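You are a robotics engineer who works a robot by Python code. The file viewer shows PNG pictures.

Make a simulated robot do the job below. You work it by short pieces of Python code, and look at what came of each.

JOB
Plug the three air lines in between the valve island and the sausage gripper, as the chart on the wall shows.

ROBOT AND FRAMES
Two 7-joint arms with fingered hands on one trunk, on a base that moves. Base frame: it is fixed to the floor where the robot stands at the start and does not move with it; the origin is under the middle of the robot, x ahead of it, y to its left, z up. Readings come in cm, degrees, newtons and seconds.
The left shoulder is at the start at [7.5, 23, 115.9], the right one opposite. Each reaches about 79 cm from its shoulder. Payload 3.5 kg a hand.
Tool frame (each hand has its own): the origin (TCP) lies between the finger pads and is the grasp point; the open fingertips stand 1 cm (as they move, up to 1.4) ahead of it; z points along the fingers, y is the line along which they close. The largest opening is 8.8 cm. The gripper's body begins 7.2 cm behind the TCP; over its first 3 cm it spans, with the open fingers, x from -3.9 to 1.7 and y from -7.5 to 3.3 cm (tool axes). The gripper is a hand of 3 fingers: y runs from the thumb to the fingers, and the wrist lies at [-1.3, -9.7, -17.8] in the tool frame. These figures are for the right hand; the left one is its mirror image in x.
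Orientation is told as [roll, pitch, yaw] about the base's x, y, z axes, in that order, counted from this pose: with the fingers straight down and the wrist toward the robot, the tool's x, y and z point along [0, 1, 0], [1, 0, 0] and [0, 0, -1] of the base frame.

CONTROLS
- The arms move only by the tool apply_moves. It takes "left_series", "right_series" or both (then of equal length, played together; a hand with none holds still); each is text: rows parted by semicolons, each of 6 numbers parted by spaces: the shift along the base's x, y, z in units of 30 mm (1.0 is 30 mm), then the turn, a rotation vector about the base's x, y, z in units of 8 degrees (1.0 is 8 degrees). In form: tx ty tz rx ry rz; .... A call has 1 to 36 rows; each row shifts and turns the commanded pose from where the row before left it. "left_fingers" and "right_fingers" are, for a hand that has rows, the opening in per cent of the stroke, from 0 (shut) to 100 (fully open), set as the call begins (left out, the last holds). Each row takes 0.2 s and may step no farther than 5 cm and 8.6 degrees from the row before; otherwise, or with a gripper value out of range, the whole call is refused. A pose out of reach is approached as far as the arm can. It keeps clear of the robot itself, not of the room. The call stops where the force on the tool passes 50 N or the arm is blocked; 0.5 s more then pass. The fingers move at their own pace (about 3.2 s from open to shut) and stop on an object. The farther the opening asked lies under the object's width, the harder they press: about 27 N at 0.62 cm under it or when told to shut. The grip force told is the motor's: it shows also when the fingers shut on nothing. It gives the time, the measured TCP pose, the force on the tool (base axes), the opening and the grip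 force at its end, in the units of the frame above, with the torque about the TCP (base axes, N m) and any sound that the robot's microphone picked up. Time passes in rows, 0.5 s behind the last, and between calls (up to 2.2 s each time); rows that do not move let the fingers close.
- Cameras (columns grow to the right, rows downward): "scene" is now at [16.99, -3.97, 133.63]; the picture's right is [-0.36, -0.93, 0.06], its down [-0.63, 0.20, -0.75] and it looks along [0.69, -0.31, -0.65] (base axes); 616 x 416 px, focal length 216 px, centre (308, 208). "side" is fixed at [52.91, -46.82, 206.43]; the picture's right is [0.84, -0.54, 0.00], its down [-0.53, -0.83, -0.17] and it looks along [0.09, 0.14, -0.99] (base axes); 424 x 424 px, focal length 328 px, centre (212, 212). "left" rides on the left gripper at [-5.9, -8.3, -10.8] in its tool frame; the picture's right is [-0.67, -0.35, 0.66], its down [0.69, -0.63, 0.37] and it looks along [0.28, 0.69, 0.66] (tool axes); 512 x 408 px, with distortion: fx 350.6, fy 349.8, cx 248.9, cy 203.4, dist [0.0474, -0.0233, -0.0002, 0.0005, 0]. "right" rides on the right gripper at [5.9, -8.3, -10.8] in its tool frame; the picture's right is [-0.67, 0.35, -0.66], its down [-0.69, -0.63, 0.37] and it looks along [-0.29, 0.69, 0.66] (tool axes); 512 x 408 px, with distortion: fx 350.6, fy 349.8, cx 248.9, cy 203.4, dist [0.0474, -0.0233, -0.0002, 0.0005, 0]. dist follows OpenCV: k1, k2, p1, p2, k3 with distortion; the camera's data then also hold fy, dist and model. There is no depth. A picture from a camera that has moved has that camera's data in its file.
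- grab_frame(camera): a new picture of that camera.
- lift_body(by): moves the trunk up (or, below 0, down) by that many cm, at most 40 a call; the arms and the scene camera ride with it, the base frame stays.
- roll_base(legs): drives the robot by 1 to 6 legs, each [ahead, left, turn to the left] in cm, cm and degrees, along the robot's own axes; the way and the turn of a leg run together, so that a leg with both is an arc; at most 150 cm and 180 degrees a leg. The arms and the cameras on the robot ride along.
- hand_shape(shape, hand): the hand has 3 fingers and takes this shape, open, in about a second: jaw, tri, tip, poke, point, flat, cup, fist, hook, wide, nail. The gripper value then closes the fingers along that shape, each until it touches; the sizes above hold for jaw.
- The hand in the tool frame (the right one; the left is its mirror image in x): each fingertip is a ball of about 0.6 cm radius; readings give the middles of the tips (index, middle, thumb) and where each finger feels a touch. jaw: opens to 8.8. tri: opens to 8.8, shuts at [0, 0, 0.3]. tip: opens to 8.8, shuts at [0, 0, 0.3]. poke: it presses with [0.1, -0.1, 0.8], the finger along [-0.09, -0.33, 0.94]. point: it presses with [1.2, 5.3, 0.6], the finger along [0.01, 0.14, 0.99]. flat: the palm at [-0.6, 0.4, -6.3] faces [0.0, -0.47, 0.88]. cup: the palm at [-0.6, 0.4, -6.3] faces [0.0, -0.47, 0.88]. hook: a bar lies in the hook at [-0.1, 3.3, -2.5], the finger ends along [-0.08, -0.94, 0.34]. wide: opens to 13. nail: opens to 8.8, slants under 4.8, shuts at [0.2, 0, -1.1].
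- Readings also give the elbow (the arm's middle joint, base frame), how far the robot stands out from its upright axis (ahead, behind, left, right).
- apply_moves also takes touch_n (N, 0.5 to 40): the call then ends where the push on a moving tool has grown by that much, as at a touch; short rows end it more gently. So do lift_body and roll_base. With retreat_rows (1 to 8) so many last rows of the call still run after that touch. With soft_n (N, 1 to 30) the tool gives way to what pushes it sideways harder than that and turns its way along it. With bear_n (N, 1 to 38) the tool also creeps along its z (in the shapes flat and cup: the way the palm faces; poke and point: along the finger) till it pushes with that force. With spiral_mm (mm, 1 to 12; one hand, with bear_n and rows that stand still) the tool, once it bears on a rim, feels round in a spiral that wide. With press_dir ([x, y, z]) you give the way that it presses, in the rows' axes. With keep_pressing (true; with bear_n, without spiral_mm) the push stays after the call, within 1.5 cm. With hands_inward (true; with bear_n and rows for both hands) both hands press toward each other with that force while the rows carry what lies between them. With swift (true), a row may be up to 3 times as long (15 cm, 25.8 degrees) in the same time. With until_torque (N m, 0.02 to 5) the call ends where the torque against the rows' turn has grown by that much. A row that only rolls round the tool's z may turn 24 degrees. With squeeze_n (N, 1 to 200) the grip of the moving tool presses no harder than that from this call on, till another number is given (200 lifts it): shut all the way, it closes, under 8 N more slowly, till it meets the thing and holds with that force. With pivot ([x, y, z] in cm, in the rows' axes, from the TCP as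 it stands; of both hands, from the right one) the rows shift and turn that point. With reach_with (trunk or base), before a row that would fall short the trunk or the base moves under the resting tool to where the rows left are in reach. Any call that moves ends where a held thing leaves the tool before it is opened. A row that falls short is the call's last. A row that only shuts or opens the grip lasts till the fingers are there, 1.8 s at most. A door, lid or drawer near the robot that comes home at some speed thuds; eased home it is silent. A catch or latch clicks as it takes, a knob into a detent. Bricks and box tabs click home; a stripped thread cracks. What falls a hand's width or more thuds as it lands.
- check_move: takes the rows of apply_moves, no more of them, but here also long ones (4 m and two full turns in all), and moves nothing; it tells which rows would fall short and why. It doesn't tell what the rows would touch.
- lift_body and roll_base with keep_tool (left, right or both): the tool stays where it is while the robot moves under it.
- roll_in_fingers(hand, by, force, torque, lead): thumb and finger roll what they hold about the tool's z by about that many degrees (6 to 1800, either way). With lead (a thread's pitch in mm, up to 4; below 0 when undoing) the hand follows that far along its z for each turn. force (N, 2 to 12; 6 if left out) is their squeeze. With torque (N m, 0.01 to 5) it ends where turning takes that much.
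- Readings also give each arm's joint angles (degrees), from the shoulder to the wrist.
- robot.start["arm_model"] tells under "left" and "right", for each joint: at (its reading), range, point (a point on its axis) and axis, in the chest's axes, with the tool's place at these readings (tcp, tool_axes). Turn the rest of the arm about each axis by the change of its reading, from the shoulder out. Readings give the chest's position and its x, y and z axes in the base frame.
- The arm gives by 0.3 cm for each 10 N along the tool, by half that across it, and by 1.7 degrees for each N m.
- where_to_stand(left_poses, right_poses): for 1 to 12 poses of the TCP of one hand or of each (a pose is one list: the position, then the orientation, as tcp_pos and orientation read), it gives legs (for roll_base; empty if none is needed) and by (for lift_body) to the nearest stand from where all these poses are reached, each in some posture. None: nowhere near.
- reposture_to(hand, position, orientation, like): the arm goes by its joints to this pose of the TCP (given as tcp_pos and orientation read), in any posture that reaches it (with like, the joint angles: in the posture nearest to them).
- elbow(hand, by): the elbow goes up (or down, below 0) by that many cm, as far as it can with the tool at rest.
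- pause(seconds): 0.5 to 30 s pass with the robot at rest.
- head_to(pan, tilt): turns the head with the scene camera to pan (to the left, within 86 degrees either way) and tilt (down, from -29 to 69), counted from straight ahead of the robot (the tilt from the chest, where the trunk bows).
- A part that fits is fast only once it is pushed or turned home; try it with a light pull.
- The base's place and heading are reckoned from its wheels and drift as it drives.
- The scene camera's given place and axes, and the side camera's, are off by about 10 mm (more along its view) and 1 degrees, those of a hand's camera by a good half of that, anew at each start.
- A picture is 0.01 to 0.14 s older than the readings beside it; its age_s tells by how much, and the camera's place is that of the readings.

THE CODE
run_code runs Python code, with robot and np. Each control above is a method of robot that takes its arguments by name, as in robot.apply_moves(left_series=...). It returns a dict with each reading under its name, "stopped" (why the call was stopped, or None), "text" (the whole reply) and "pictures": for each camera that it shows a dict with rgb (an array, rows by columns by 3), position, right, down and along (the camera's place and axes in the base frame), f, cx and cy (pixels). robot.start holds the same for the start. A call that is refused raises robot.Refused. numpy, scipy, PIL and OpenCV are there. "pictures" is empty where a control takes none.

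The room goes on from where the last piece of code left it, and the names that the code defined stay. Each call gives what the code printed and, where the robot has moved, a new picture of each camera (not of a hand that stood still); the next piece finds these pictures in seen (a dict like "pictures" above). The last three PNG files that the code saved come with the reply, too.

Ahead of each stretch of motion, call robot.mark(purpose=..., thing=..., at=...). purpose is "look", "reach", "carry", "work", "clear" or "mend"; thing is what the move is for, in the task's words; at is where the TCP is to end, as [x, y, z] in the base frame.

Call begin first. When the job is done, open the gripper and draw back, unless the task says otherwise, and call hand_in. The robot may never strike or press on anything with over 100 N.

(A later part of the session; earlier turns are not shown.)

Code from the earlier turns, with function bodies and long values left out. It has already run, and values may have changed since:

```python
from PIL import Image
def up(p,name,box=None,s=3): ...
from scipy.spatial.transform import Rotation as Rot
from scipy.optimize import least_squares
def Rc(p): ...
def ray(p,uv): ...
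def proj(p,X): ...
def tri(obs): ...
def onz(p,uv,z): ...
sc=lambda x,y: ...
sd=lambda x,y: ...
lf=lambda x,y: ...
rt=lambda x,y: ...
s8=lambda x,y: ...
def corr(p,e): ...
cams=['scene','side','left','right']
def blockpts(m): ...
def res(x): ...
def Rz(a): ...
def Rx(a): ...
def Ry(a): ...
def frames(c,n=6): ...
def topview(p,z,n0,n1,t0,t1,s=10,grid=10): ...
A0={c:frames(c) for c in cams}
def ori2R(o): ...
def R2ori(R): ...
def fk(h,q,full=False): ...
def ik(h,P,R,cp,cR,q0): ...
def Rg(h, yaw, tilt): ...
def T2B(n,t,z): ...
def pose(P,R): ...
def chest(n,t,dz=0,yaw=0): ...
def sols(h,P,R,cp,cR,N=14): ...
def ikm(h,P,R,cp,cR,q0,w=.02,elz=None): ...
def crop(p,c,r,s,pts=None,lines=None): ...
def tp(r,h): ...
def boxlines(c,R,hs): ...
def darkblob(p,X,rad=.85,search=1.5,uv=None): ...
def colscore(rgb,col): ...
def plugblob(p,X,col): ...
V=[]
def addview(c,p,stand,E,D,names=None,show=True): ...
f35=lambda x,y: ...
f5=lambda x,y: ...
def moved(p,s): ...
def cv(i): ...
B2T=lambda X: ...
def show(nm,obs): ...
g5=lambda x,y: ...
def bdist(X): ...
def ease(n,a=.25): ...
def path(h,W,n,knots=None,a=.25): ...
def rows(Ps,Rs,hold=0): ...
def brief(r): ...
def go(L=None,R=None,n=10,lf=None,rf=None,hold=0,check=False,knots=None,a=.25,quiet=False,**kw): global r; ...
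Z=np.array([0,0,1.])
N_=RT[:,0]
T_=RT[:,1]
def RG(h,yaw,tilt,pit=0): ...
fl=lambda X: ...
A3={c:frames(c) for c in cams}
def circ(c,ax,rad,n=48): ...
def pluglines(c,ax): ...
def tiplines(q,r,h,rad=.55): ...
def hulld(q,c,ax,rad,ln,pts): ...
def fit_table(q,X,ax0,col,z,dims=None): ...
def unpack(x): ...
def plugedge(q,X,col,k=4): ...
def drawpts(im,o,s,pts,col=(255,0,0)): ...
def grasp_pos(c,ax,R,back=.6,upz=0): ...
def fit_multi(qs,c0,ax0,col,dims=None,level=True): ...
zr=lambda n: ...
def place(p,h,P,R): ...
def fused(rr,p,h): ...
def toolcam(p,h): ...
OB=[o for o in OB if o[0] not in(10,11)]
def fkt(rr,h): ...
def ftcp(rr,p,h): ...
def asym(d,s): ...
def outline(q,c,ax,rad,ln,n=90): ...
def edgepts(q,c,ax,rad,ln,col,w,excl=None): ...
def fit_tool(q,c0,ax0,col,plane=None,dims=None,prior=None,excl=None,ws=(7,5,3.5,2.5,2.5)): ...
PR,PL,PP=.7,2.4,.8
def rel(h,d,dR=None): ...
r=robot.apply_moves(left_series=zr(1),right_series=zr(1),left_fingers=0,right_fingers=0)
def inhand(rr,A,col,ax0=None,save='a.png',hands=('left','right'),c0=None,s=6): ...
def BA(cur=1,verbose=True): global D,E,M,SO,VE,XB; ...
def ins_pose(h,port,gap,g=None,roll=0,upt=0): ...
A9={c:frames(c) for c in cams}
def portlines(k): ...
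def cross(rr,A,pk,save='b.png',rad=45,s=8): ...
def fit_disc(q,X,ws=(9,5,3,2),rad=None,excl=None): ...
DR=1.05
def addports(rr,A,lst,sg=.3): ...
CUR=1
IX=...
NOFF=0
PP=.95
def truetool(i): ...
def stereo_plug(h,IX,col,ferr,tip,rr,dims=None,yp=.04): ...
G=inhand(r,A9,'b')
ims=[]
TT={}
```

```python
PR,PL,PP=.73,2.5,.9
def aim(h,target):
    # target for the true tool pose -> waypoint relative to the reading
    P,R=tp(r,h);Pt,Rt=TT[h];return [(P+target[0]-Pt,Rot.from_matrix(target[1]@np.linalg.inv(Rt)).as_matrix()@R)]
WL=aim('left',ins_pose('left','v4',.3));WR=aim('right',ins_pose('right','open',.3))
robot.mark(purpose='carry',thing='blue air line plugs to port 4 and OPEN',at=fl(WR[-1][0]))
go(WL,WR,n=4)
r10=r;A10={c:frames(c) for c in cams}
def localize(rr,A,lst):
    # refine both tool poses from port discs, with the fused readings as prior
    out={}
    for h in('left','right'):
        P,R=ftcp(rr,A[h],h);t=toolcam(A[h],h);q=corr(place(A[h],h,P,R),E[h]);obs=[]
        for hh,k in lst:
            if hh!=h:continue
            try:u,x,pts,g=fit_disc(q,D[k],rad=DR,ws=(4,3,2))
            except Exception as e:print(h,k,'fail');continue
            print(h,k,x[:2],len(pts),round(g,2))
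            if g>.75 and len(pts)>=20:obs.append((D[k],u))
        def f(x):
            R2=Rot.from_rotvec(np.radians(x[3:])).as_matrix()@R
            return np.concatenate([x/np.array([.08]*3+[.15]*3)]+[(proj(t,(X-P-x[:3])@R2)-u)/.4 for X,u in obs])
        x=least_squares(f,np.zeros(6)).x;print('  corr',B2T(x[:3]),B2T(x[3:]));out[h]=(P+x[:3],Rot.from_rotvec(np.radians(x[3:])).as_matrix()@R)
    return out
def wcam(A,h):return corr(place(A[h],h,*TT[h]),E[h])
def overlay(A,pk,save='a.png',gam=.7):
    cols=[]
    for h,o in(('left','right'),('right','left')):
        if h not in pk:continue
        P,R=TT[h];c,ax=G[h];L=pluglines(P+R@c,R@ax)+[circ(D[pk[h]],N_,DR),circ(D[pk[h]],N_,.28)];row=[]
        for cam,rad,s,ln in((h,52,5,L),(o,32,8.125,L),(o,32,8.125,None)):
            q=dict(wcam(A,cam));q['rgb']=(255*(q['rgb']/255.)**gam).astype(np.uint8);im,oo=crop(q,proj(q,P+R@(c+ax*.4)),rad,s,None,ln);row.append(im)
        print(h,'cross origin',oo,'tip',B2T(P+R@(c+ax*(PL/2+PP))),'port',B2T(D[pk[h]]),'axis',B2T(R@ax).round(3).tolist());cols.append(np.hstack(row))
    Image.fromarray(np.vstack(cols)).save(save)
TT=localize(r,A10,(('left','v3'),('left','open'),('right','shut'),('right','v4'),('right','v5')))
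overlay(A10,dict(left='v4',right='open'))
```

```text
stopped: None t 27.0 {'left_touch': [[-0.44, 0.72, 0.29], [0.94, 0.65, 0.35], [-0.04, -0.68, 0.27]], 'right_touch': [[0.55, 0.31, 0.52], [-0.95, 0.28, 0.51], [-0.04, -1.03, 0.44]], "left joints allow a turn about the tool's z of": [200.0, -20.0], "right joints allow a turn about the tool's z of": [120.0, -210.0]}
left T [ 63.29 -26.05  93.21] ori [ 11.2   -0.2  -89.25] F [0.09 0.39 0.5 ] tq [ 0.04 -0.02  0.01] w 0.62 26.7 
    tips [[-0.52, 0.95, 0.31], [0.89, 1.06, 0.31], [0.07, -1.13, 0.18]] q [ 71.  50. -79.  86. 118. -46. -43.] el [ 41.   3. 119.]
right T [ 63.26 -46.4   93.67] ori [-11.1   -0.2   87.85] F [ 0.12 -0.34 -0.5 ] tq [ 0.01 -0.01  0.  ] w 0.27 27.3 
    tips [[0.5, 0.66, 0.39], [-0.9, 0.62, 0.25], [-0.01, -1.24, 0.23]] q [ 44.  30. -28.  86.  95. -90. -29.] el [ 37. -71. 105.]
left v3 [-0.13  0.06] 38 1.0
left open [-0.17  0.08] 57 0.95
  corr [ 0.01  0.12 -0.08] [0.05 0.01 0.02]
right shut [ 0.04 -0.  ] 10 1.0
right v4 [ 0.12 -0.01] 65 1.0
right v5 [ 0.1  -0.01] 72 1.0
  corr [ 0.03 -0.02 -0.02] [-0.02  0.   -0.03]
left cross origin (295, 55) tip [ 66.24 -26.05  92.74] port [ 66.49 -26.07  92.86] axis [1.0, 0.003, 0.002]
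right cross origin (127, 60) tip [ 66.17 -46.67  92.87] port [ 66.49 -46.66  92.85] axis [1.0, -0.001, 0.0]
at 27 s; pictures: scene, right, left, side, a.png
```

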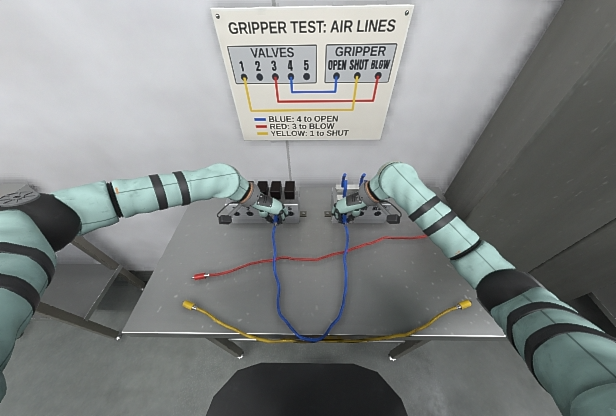

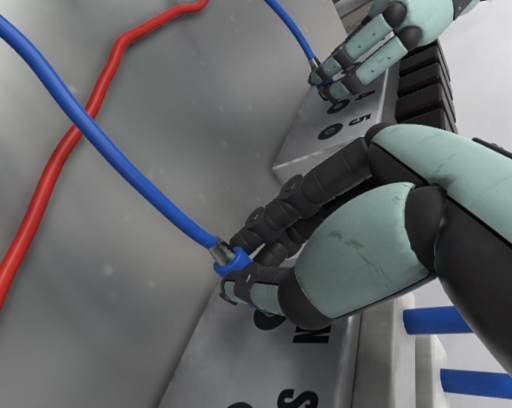

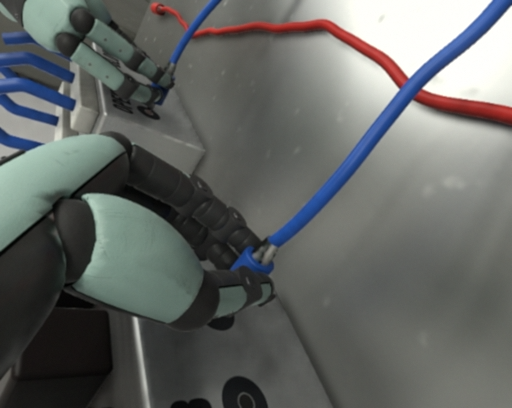

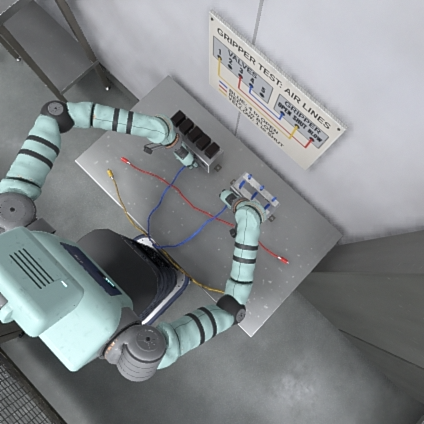

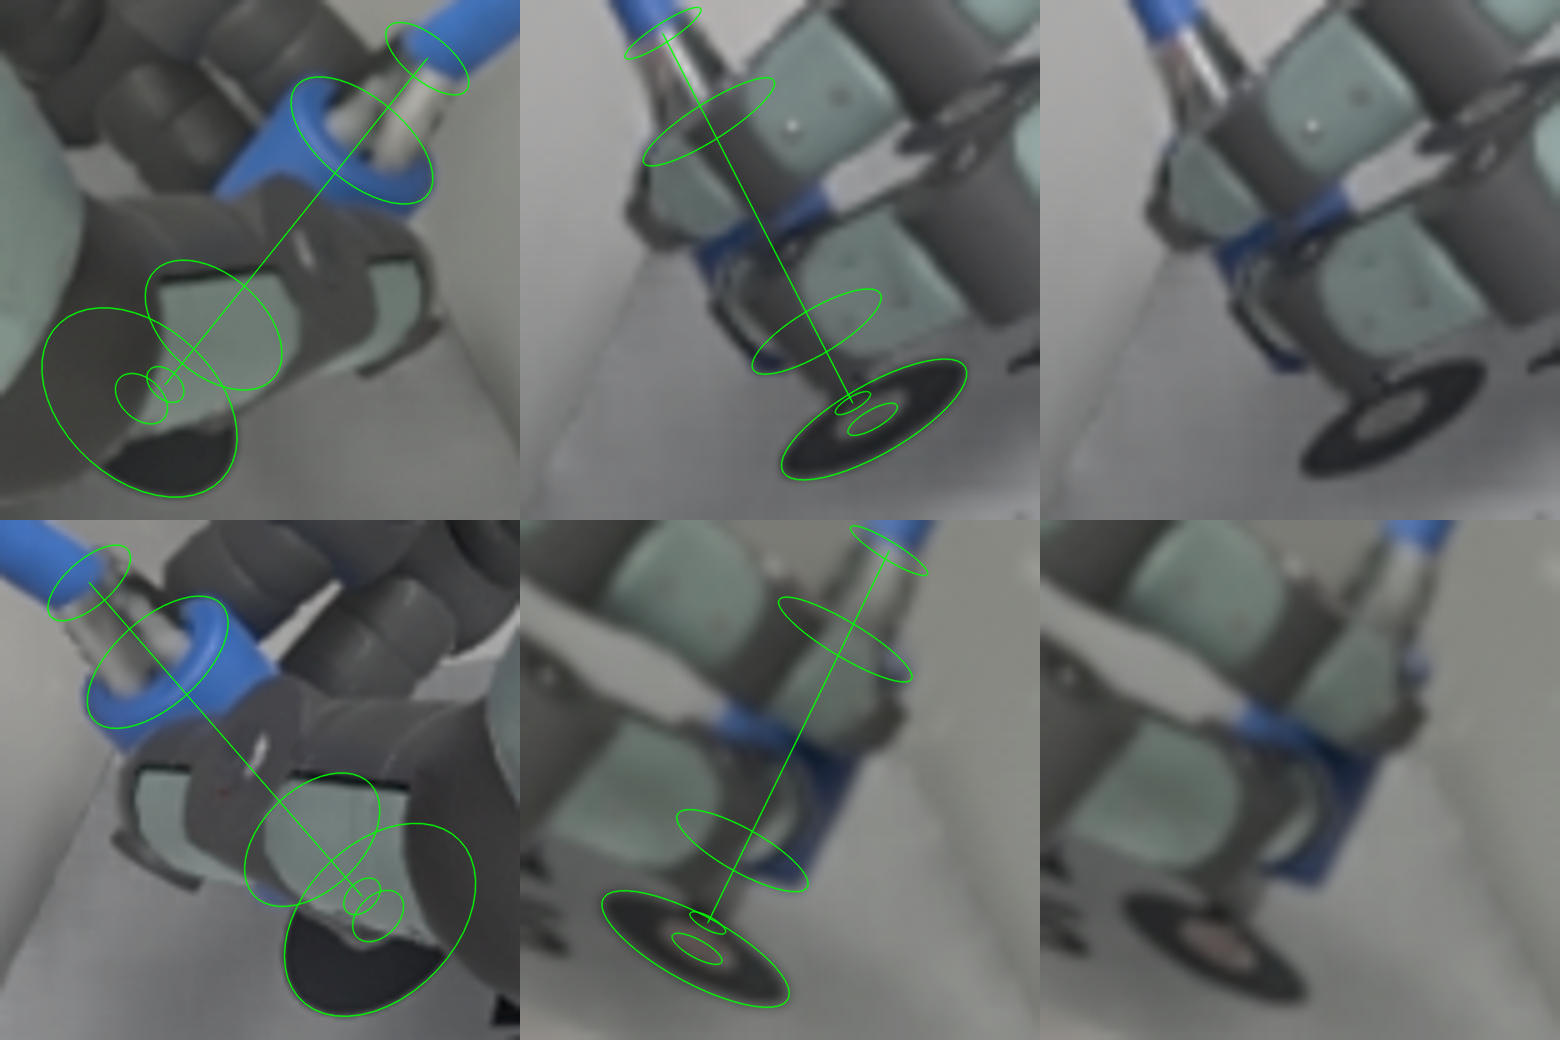

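```python
robot.mark(purpose='work',thing='blue air line plugs into port 4 and OPEN',at=fl(rel('right',[1.25,0,0])[0][0]))
go(rel('left',[.2,0,.1])+rel('left',[1.2,0,.1]),rel('right',[.2,0,0])+rel('right',[1.25,0,0]),n=8,hold=2,touch_n=8)
r11=r;A11={c:frames(c) for c in('left','right')}
TT=localize(r,A11,(('left','v3'),('left','open'),('right','shut'),('right','v4'),('right','v5')))
overlay(A11,dict(left='v4',right='open'))
```

```text
stopped: stopped in row 10 (left hand): the force on the tool changed by as much as was asked; the commanded pose now lies on the row's line, as far along as the tool got t 29.6 {'left_mean force': [-7.14, -2.82, 0.47], 'left_touch': [[-0.39, 0.7, 0.32], [0.98, 0.69, 0.44], [-0.07, -0.64, 0.31]], 'right_mean force': [-7.66, -0.09, 0.35], 'right_touch': [[0.5, 0.32, 0.56], [-0.93, 0.39, 0.45], [0.08, -1.12, 0.42]], "left joints allow a turn about the tool's z of": [200.0, -20.0], "right joints allow a turn about the tool's z of": [130.0, -200.0], 'stopped in row 10 (left hand)': "the force on the tool changed by as much as was asked; the commanded pose now lies on the row's line, as far along as the tool got"}
left T [ 63.95 -26.23  93.37] ori [ 11.    -0.1  -89.75] F [-4.02 -0.89 -0.2 ] tq [-0.   -0.01  0.01] w 0.61 27.8 
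    tips [[-0.52, 0.95, 0.31], [1.06, 1.01, 0.26], [-0.15, -1.09, 0.25]] q [ 71.  48. -78.  82. 120. -48. -45.] el [ 42.   3. 119.]
right T [ 64.02 -46.2   93.68] ori [-11.    -0.3   87.95] F [-5.85  0.06 -0.3 ] tq [-0.02  0.01  0.01] w 0.25 26.9 
    tips [[0.5, 0.66, 0.39], [-0.9, 0.62, 0.25], [0.01, -1.38, 0.18]] q [ 45.  29. -28.  82.  96. -89. -30.] el [ 37. -71. 106.]
left v3 [-0.17  0.07] 42 0.98
left open [-0.32  0.04] 32 1.0
  corr [ 0.03  0.15 -0.09] [0.02 0.01 0.07]
right shut [ 0.06 -0.03] 21 1.0
right v4 [ 0.14 -0.04] 26 0.96
right v5 [ 0.15 -0.05] 72 1.0
  corr [ 0.03 -0.05  0.01] [ 0.01 -0.   -0.02]
left cross origin (294, 55) tip [ 66.94 -26.2   92.81] port [ 66.49 -26.07  92.86] axis [1.0, -0.002, -0.001]
right cross origin (126, 63) tip [ 66.99 -46.63  92.92] port [ 66.49 -46.66  92.85] axis [1.0, 0.0, -0.002]
at 30 s; pictures: scene, right, left, side, a.png
```

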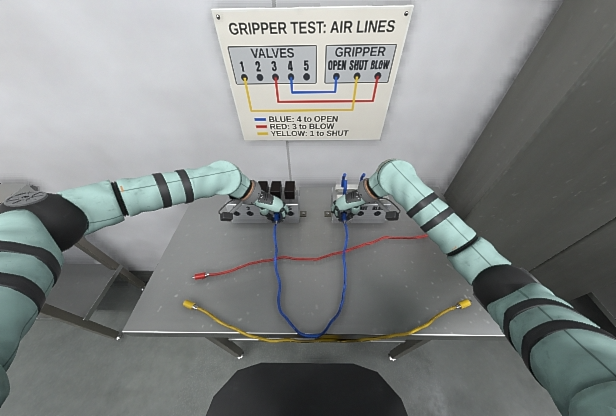

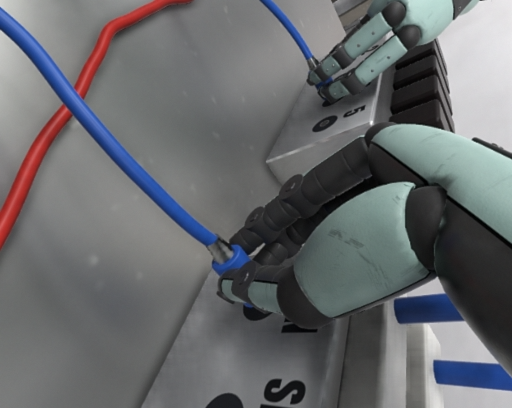

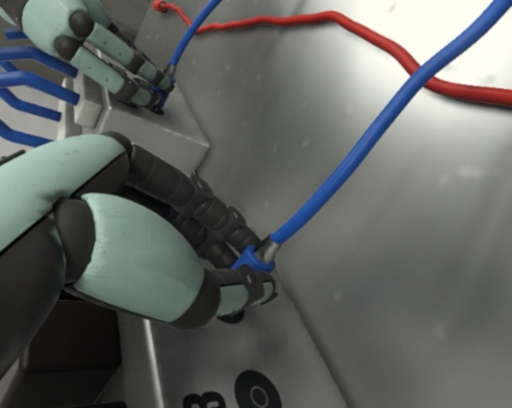

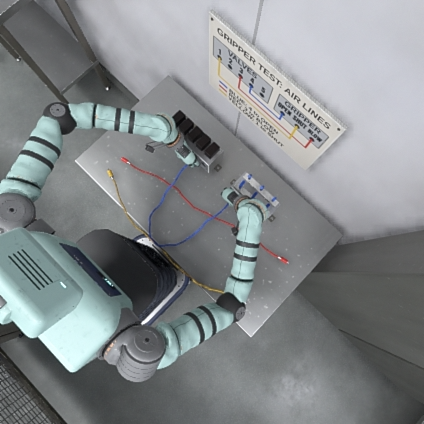

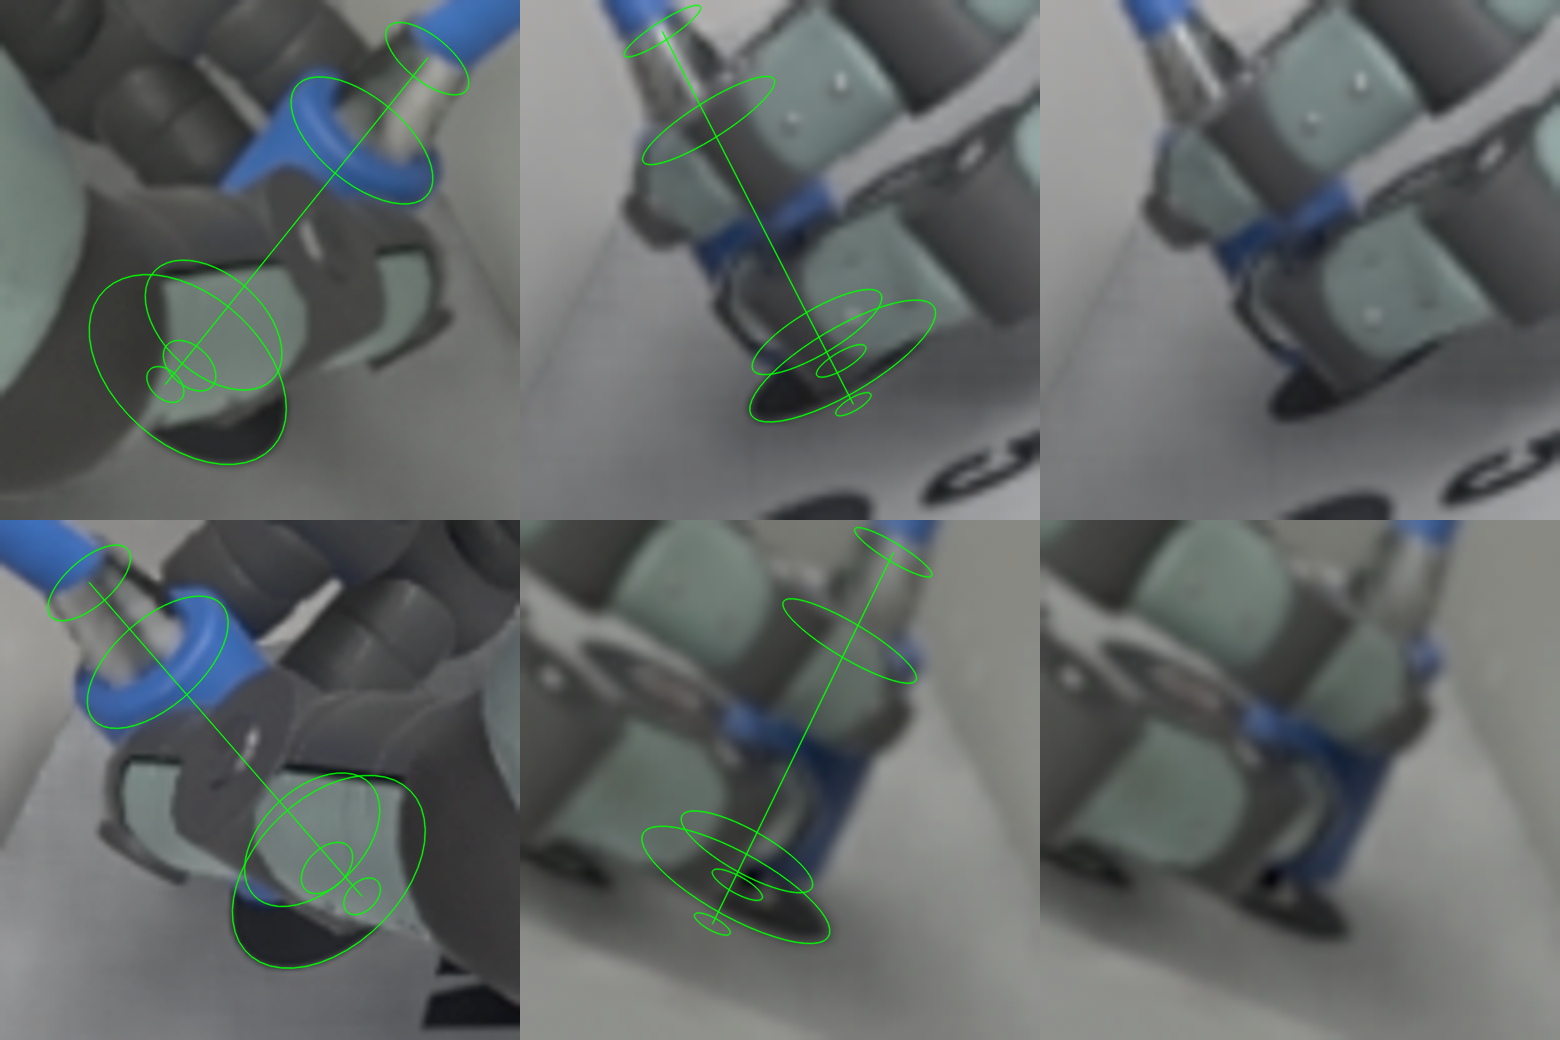

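```python
go(rel('left',[0,.12,0]),rel('right',[0,-.05,0]),n=4,hold=4,bear_n=18,press_dir=fl(N_))
r12=r;A12={c:frames(c) for c in('left','right')}
TT=localize(r,A12,(('left','v3'),('right','shut'),('right','v5')))
overlay(A12,dict(left='v4',right='open'))
```

```text
stopped: None t 31.5 {'left_mean force': [-10.25, -4.2, 0.55], 'left_touch': [[-0.41, 0.84, 0.27], [0.92, 0.72, 0.32], [-0.11, -0.63, 0.28]], 'right_mean force': [-10.59, -0.78, 0.5], 'right_touch': [[0.68, 0.32, 0.45], [-0.89, 0.34, 0.64], [0.17, -1.0, 0.44]], "left joints allow a turn about the tool's z of": [200.0, -20.0], "right joints allow a turn about the tool's z of": [130.0, -200.0], 'heard': 'snap, snap'}
left T [ 64.58 -26.2   93.39] ori [ 11.    -0.1  -89.85] F [-13.77  -0.82   0.8 ] tq [-0.    0.08 -0.07] w 0.59 27.2 
    tips [[-0.52, 0.95, 0.31], [1.06, 1.01, 0.26], [-0.09, -0.93, 0.28]] q [ 71.  47. -77.  79. 122. -50. -47.] el [ 42.   2. 119.]
right T [ 64.55 -46.27  93.84] ori [-11.    -0.3   87.95] F [-8.55  1.22  1.5 ] tq [0.03 0.03 0.02] w 0.27 27.2 
    tips [[0.45, 0.52, 0.39], [-0.9, 0.62, 0.25], [0.12, -1.22, 0.28]] q [ 46.  29. -28.  80.  96. -89. -32.] el [ 38. -70. 106.]
left v3 [-0.14  0.17] 25 1.0
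  corr [-0.04  0.16 -0.12] [-0.03  0.02  0.03]
right shut [ 0.08 -0.01] 29 0.97
right v5 [0.29 0.01] 65 1.0
  corr [ 0.07 -0.06 -0.06] [-0.09  0.   -0.05]
left cross origin (295, 55) tip [ 67.45 -26.12  92.92] port [ 66.49 -26.07  92.86] axis [1.0, -0.005, -0.001]
right cross origin (126, 63) tip [ 67.45 -46.7   93.01] port [ 66.49 -46.66  92.85] axis [1.0, -0.001, -0.002]
at 32 s; pictures: scene, right, left, side, a.png
```

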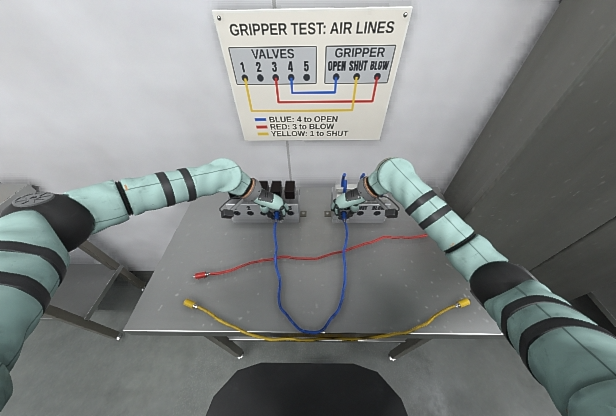

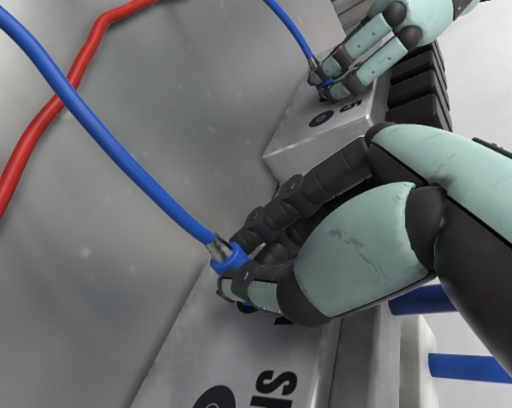

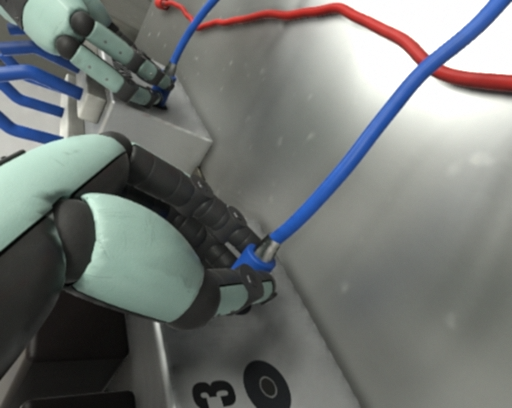

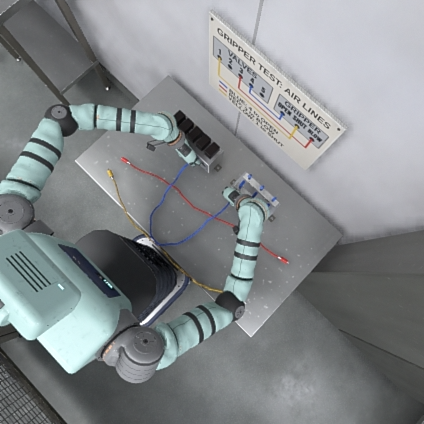

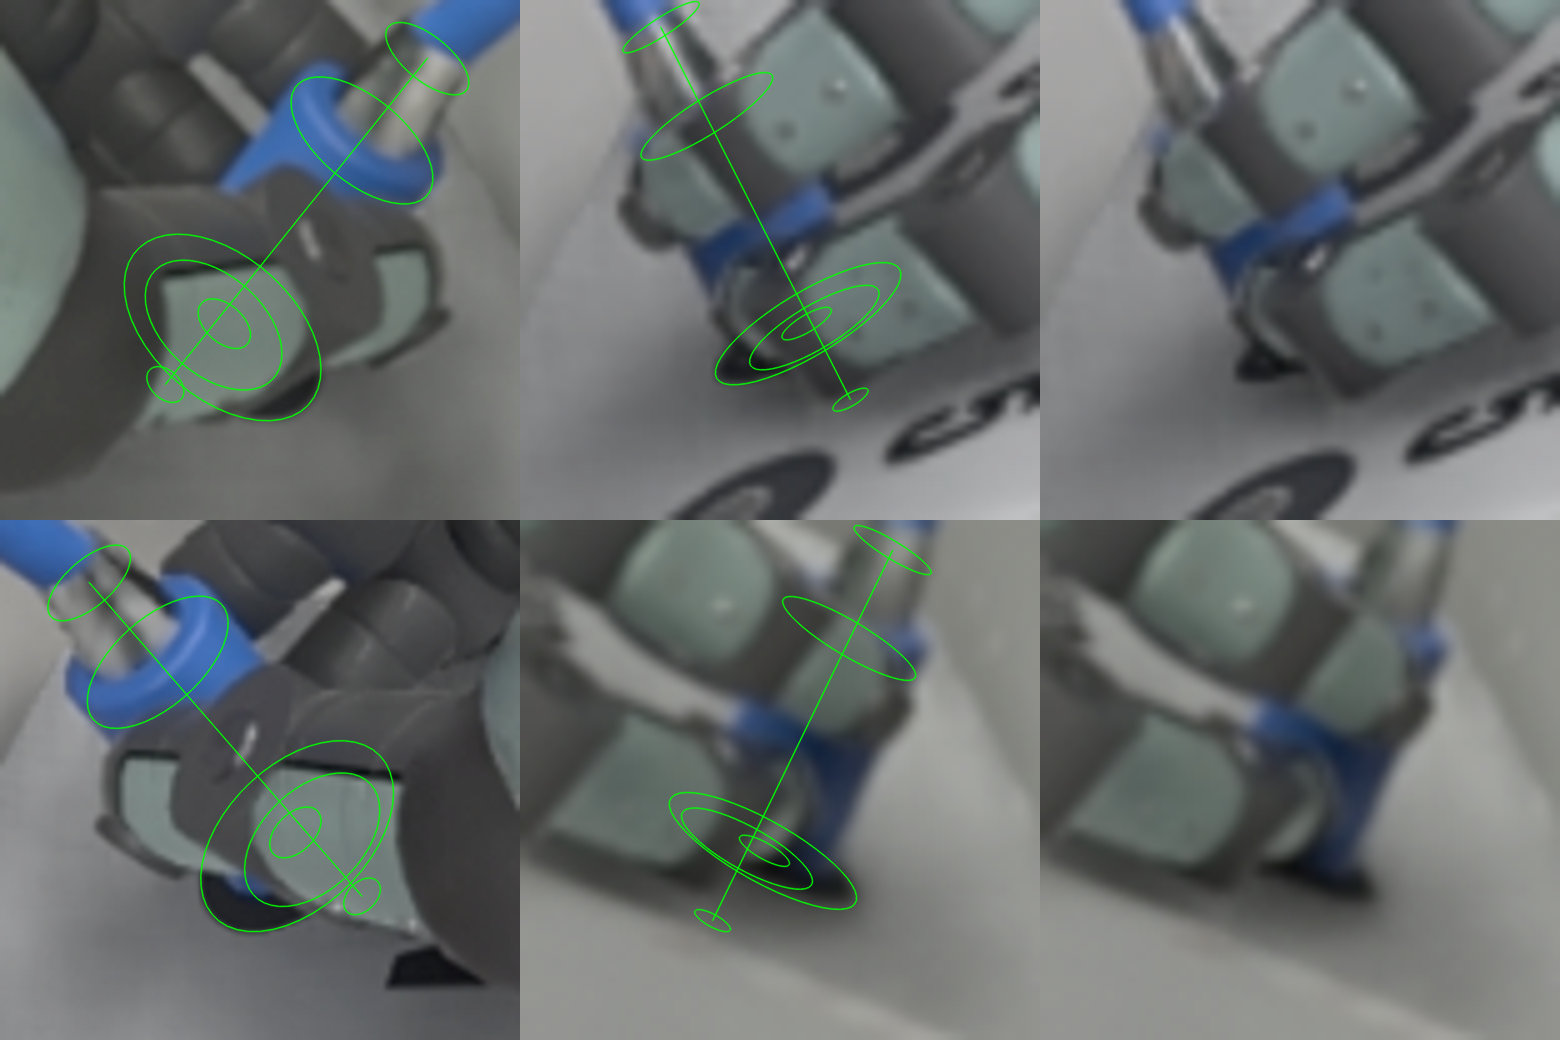

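```python
robot.mark(purpose='work',thing='light pull on the blue air line plugs',at=fl(tp(r,'right')[0]))
r=robot.apply_moves(left_series=zr(6),right_series=zr(6),bear_n=5,press_dir=fl(-N_));brief(r)
r13=r;A13={c:frames(c) for c in('left','right')}
TT=localize(r,A13,(('left','v3'),('right','shut'),('right','v5')))
overlay(A13,dict(left='v4',right='open'))
```

```text
stopped: None t 32.9 {'left_mean force': [-0.31, -0.67, 1.25], 'left_touch': [[-0.38, 0.69, 0.29], [1.07, 0.76, 0.46], [0.17, -0.74, 0.32]], 'right_mean force': [-1.42, 0.52, 0.96], 'right_touch': [[0.55, 0.3, 0.38], [-1.02, 0.42, 0.58], [-0.01, -1.11, 0.47]], "left joints allow a turn about the tool's z of": [200.0, -20.0], "right joints allow a turn about the tool's z of": [130.0, -200.0]}
left T [ 64.28 -25.97  93.27] ori [ 11.2   -0.2  -89.45] F [ 4.03 -0.35  1.8 ] tq [ 0.   -0.03 -0.02] w 0.6 27.0 
    tips [[-0.42, 1.03, 0.36], [0.98, 1.11, 0.25], [0.18, -0.93, 0.15]] q [ 71.  48. -78.  83. 119. -48. -45.] el [ 41.   2. 119.]
right T [ 64.27 -46.39  93.6 ] ori [-11.1   -0.2   87.85] F [5.89 0.55 0.1 ] tq [ 0.01 -0.03  0.  ] w 0.22 26.7 
    tips [[0.54, 0.51, 0.44], [-0.9, 0.68, 0.42], [-0.06, -1.38, 0.15]] q [ 45.  30. -28.  83.  96. -89. -30.] el [ 37. -71. 106.]
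left v3 [-0.1   0.07] 25 1.0
  corr [-0.01  0.1  -0.06] [-0.01  0.01  0.02]
right shut [ 0.12 -0.02] 28 1.0
right v5 [ 0.32 -0.04] 68 1.0
  corr [ 0.06 -0.1  -0.04] [-0.02  0.   -0.07]
left cross origin (296, 53) tip [ 67.2  -25.99  92.82] port [ 66.49 -26.07  92.86] axis [1.0, 0.001, 0.002]
right cross origin (127, 61) tip [ 67.21 -46.8   92.85] port [ 66.49 -46.66  92.85] axis [1.0, -0.002, 0.001]
at 33 s; pictures: scene, side, a.png
```

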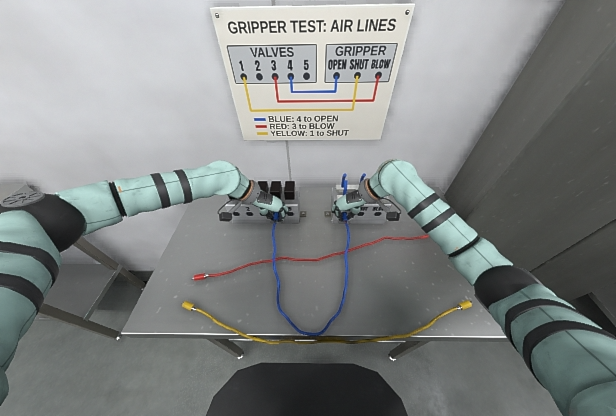

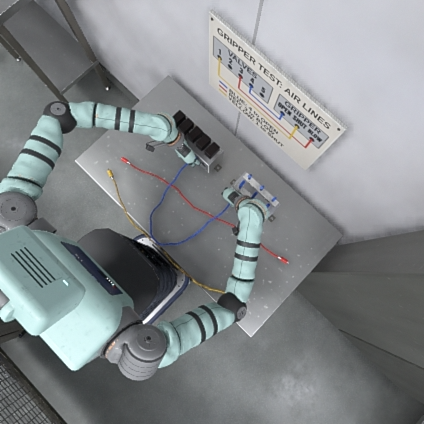

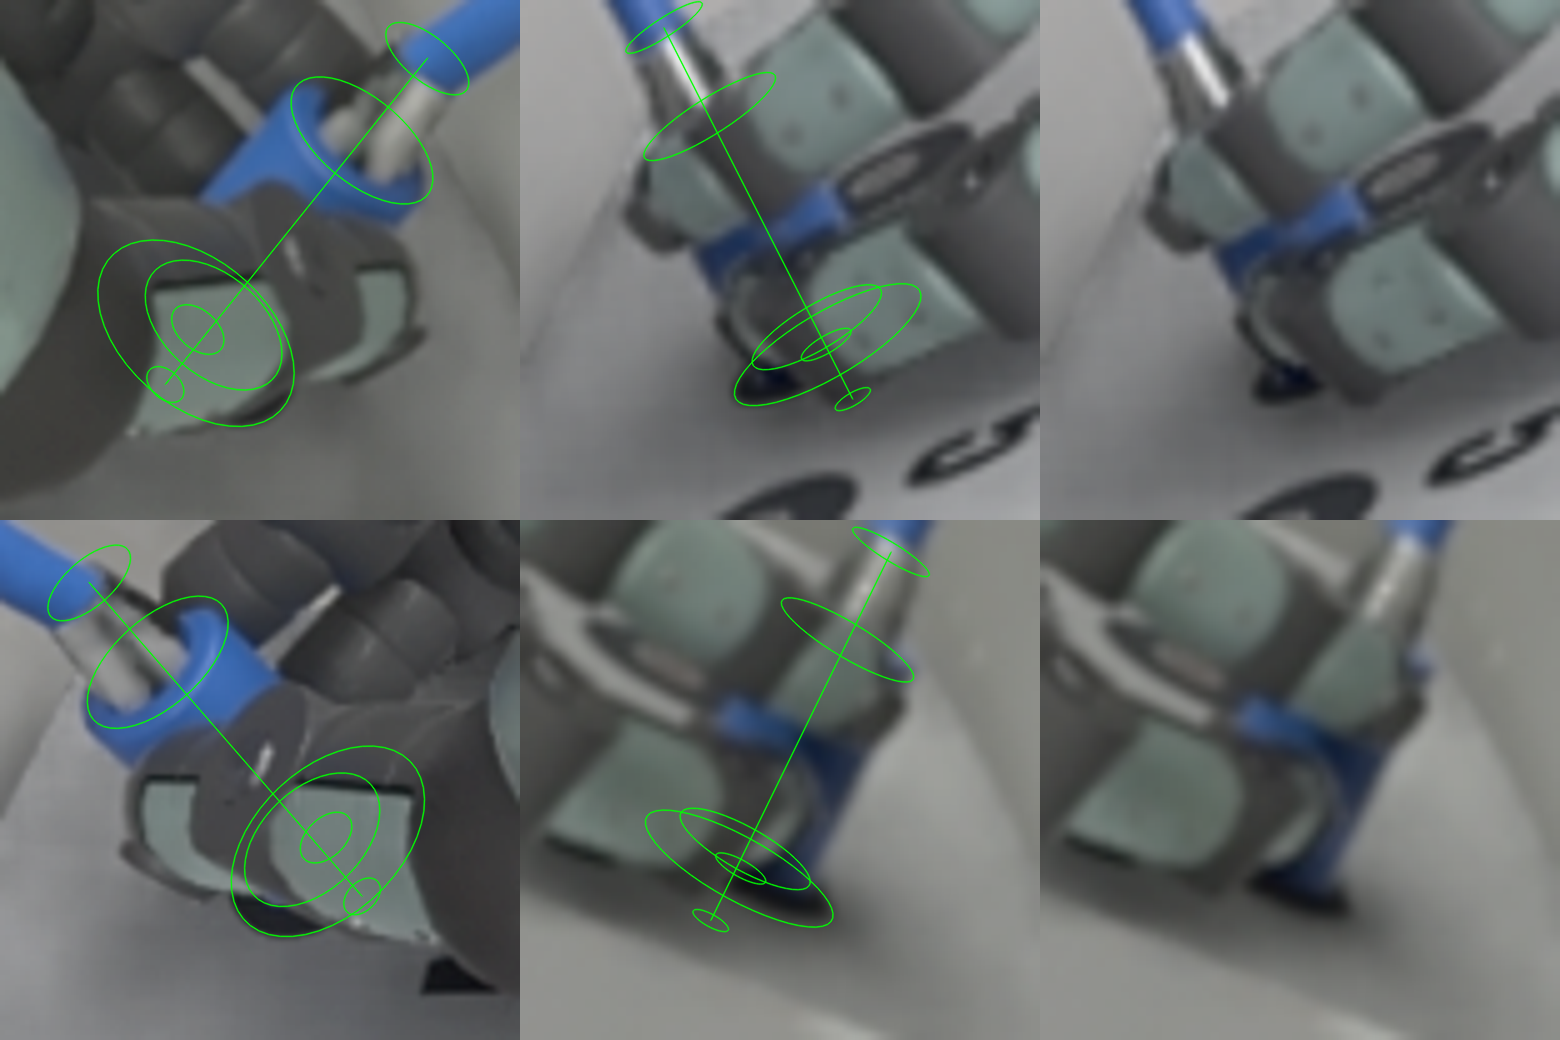

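```python
ZP=88.78
def fit_world(q,c0,ax0,col,z=ZP,ws=(4,3,2,2),dims=(PR,PL)):
    c,ax,rad,g,pts=fit_tool(q,c0,ax0,col,plane=(Z,z),dims=dims,ws=ws);return c,ax,g,len(pts)
def yawof(h,ax):
    a=B2T(ax)*(1 if h=='left' else -1);return np.degrees(np.arctan2(-a[0],a[1]))
now=frames('scene');sdn=frames('side')
for h,k,s,vs in(('left','rL',1,(2,5,7)),('right','rR',-1,(6,9))):
    for i in vs:
        c,ax,g,n=fit_world(cv(i),D[k],Rz(12)@T_*s,'r',z=88.85,ws=(3,2,2));print(k,i,B2T(c),yawof(h,ax),g,n)
    for nm,p,p0 in(('scene',now,A3['scene']),('side',sdn,A0['side'])):
        print(nm,plugblob(corr(p,E[nm]),D[k],'r'),plugblob(corr(p0,E[nm]),D[k],'r'))
def go(L=None,R=None,n=10,lf=None,rf=None,hold=0,pre=0,check=False,knots=None,a=.25,quiet=False,**kw):
    global r
    A={}
    for h,W in(('left',L),('right',R)):
        if W is not None:A[h+'_series']='0 0 0 0 0 0; '*pre+rows(*path(h,W,n,knots,a),hold)
    if check:
        for k,v in A.items():
            x=np.array([[float(t) for t in s.split()] for s in v.split(';')]);print(k,'max step',np.linalg.norm(x[:,:3],axis=1).max()*3,np.linalg.norm(x[:,3:],axis=1).max()*8)
        print(robot.check_move(**A)['text']);return
    if lf is not None:A['left_fingers']=lf
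    if rf is not None:A['right_fingers']=rf
    r=robot.apply_moves(**A,**kw)
    if not quiet:brief(r)
    return r
RLr=RG('left',12,9);RRr=RG('right',12,9)
WL=rel('left',[-1.3,0,3.5])+[(T2B(55,-14,97.5),RG('left',-30,10)),(grasp_pos(D['rL'],Rz(12)@T_,RLr,upz=3),RLr)]
WR=rel('right',[-1.3,0,3.5])+[(T2B(59.5,-64,97.5),RG('right',45,10)),(grasp_pos(D['rR'],-Rz(12)@T_,RRr,upz=3),RRr)]
KN=[0,.13,.62,1];go(WL,WR,n=20,pre=3,knots=KN,a=.2,check=True)
```

```text
rL 2 [47.87 -6.97 88.85] 11.687808193873844 0.9054054054054054 74
rL 5 [47.87 -6.98 88.85] 12.172820342860847 0.9315068493150684 73
rL 7 [47.87 -7.21 88.85] 12.503131097864573 0.9710144927536232 69
scene [199.01 277.14] [199.13 276.54]
side [124.47 160.15] [124.38 160.24]
rR 6 [ 62.01 -74.77  88.85] 12.464044001105036 1.0 67
rR 9 [ 62.06 -75.03  88.85] 12.273078741253437 0.96 75
scene [425.97 236.67] [437.59 232.88]
side [284.04 260.47] [284.03 260.5 ]
left_series max step 2.2565381007197733 7.584139408001411
right_series max step 2.9733278477154177 5.46673934260634
every row is in reach
left fingertips at the last pose, as now bent (base frame): [[49.2, 3.7, 91.8], [48.7, 5.0, 92.0], [47.2, 3.4, 92.0]]
right fingertips at the last pose, as now bent (base frame): [[77.7, -57.5, 91.7], [78.4, -58.7, 91.9], [76.2, -58.8, 92.0]]
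at 33 s; pictures: scene, side
```

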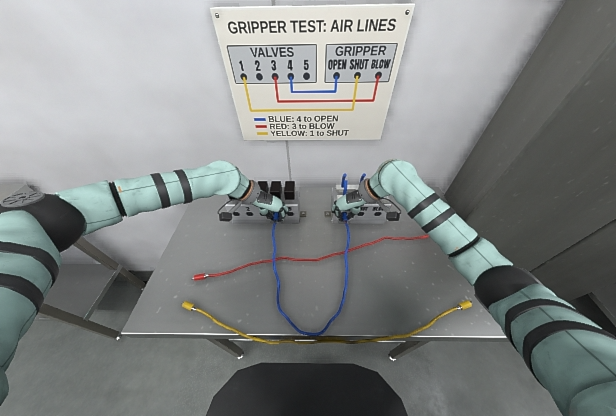

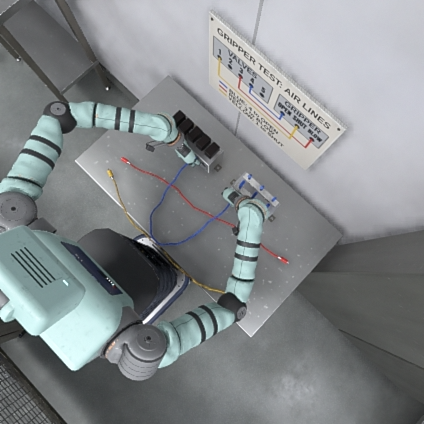

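```python
WL=rel('left',[-1.3,0,3.3]);WR=rel('right',[-1.3,0,3.3])
robot.mark(purpose='clear',thing='blue air line',at=fl(WR[-1][0]))
go(WL,WR,n=4,pre=4,lf=40,rf=40)
r14=r;A14={c:frames(c) for c in('left','right')}
if r['stopped'] is None:
    RLr=RG('left',12,9);RRr=RG('right',12.3,9);cL=T2B(47.87,-7.0,ZP);cR=T2B(62.08,-75.08,ZP);aL=Rz(12)@T_;aR=-Rz(12.3)@T_
    WL=[(T2B(55,-14,97),RG('left',-30,10)),(grasp_pos(cL,aL,RLr,upz=3.5),RLr),(grasp_pos(cL,aL,RLr,upz=.45),RLr)]
    WR=[(T2B(59.5,-64,97),RG('right',45,10)),(grasp_pos(cR,aR,RRr,upz=3.5),RRr),(grasp_pos(cR,aR,RRr,upz=.45),RRr)]
    robot.mark(purpose='reach',thing='both plugs of the red air line',at=fl(WR[-1][0]))
    go(WL,WR,n=21,knots=[0,.5,.86,1],a=.2)
    r15=r;A15={c:frames(c) for c in('left','right')}
    FIT=dict(left=(cL,aL),right=(cR,aR))
def straddle(A,col,z=ZP,ws=(7,5,3.5,2.5,2.5)):
    ims=[];out={}
    for h in('left','right'):
        P,R=ftcp(r,A[h],h);q=toolcam(A[h],h);TT[h]=(P,R);print(h,B2T(P),'tips z',B2T(P+np.array(r[h+'_fingertips'])@R.T)[:,2])
        c,ax,rad,g,pts=fit_tool(q,(FIT[h][0]-P)@R,FIT[h][1]@R,col,plane=(Z@R,z-P[2]),ws=ws);print('  ',B2T(P+R@c),round(yawof(h,R@ax),1),round(rad,3),round(g,2),'tool',c,ax);out[h]=(P+R@c,R@ax)
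        im,o=crop(q,proj(q,c),60,6,None,pluglines(c,ax)+[circ(X,X-q['position'],.55) for X in np.array(r[h+'_fingertips'])]);drawpts(im,o,6,pts,(0,0,255));ims.append(im)
    Image.fromarray(np.hstack(ims)).save('a.png');return out
F2=straddle(A15,'r')
Image.fromarray(np.hstack([A14['left']['rgb'],A14['right']['rgb']])).resize((1536,612),Image.BICUBIC).save('b.png')
```

```text
stopped: None t 37.5 {"left joints allow a turn about the tool's z of": [210.0, -20.0], "right joints allow a turn about the tool's z of": [130.0, -210.0]}
left T [ 62.67 -26.03  96.69] ori [ 11.1   -0.2  -89.55] F [-0.04 -1.02  0.4 ] tq [-0.04 -0.02 -0.01] w 3.55 0.1 
    tips [[-0.58, 2.42, 0.42], [0.88, 2.36, 0.26], [0.08, -2.38, 0.24]] q [ 74.  52. -78.  90. 118. -49. -39.] el [ 41.   4. 121.]
right T [ 62.71 -46.36  96.89] ori [-11.    -0.2   87.85] F [-0.05 -0.19 -0.7 ] tq [ 0.    0.05 -0.03] w 3.56 0.0 
    tips [[0.54, 2.39, 0.31], [-0.91, 2.3, 0.3], [0.01, -2.31, 0.27]] q [ 46.  33. -29.  90.  99. -92. -23.] el [ 37. -72. 107.]
stopped: None t 42.8 {"left joints allow a turn about the tool's z of": [60.0, -30.0], "right joints allow a turn about the tool's z of": [160.0, -140.0]}
left T [48.1  -7.75 89.23] ori [ 9.1   0.1  11.85] F [ 0.22  0.05 -0.4 ] tq [ 0.   -0.04 -0.02] w 3.58 0.1 
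    tips [[-0.58, 2.42, 0.42], [0.88, 2.36, 0.26], [0.08, -2.38, 0.24]] q [ 53.  74. -84. 133.  49. -94. 125.] el [ 30.  14. 119.]
right T [ 62.03 -74.39  89.63] ori [-8.9   0.1  12.55] F [-0.58 -0.27 -0.2 ] tq [ 0.03 -0.01  0.  ] w 3.56 0.0 
    tips [[0.54, 2.39, 0.31], [-0.91, 2.3, 0.3], [0.01, -2.31, 0.27]] q [ 18.  47. -10.  96.  60. -76.  24.] el [ 24. -81. 104.]
left [48.16 -7.75 89.35] tips z [88.84 89.23 89.12]
   [47.93 -7.07 88.78] 11.4 0.696 0.78 tool [ 0.61 -0.09  0.67] [0.99 0.01 0.16]
right [ 62.04 -74.48  89.69] tips z [89.3  89.53 89.42]
   [ 62.14 -74.93  88.78] 12.1 0.705 0.87 tool [-0.32 -0.    0.97] [-0.99 -0.01  0.16]
at 43 s; pictures: scene, right, left, side, a.png, b.png
```

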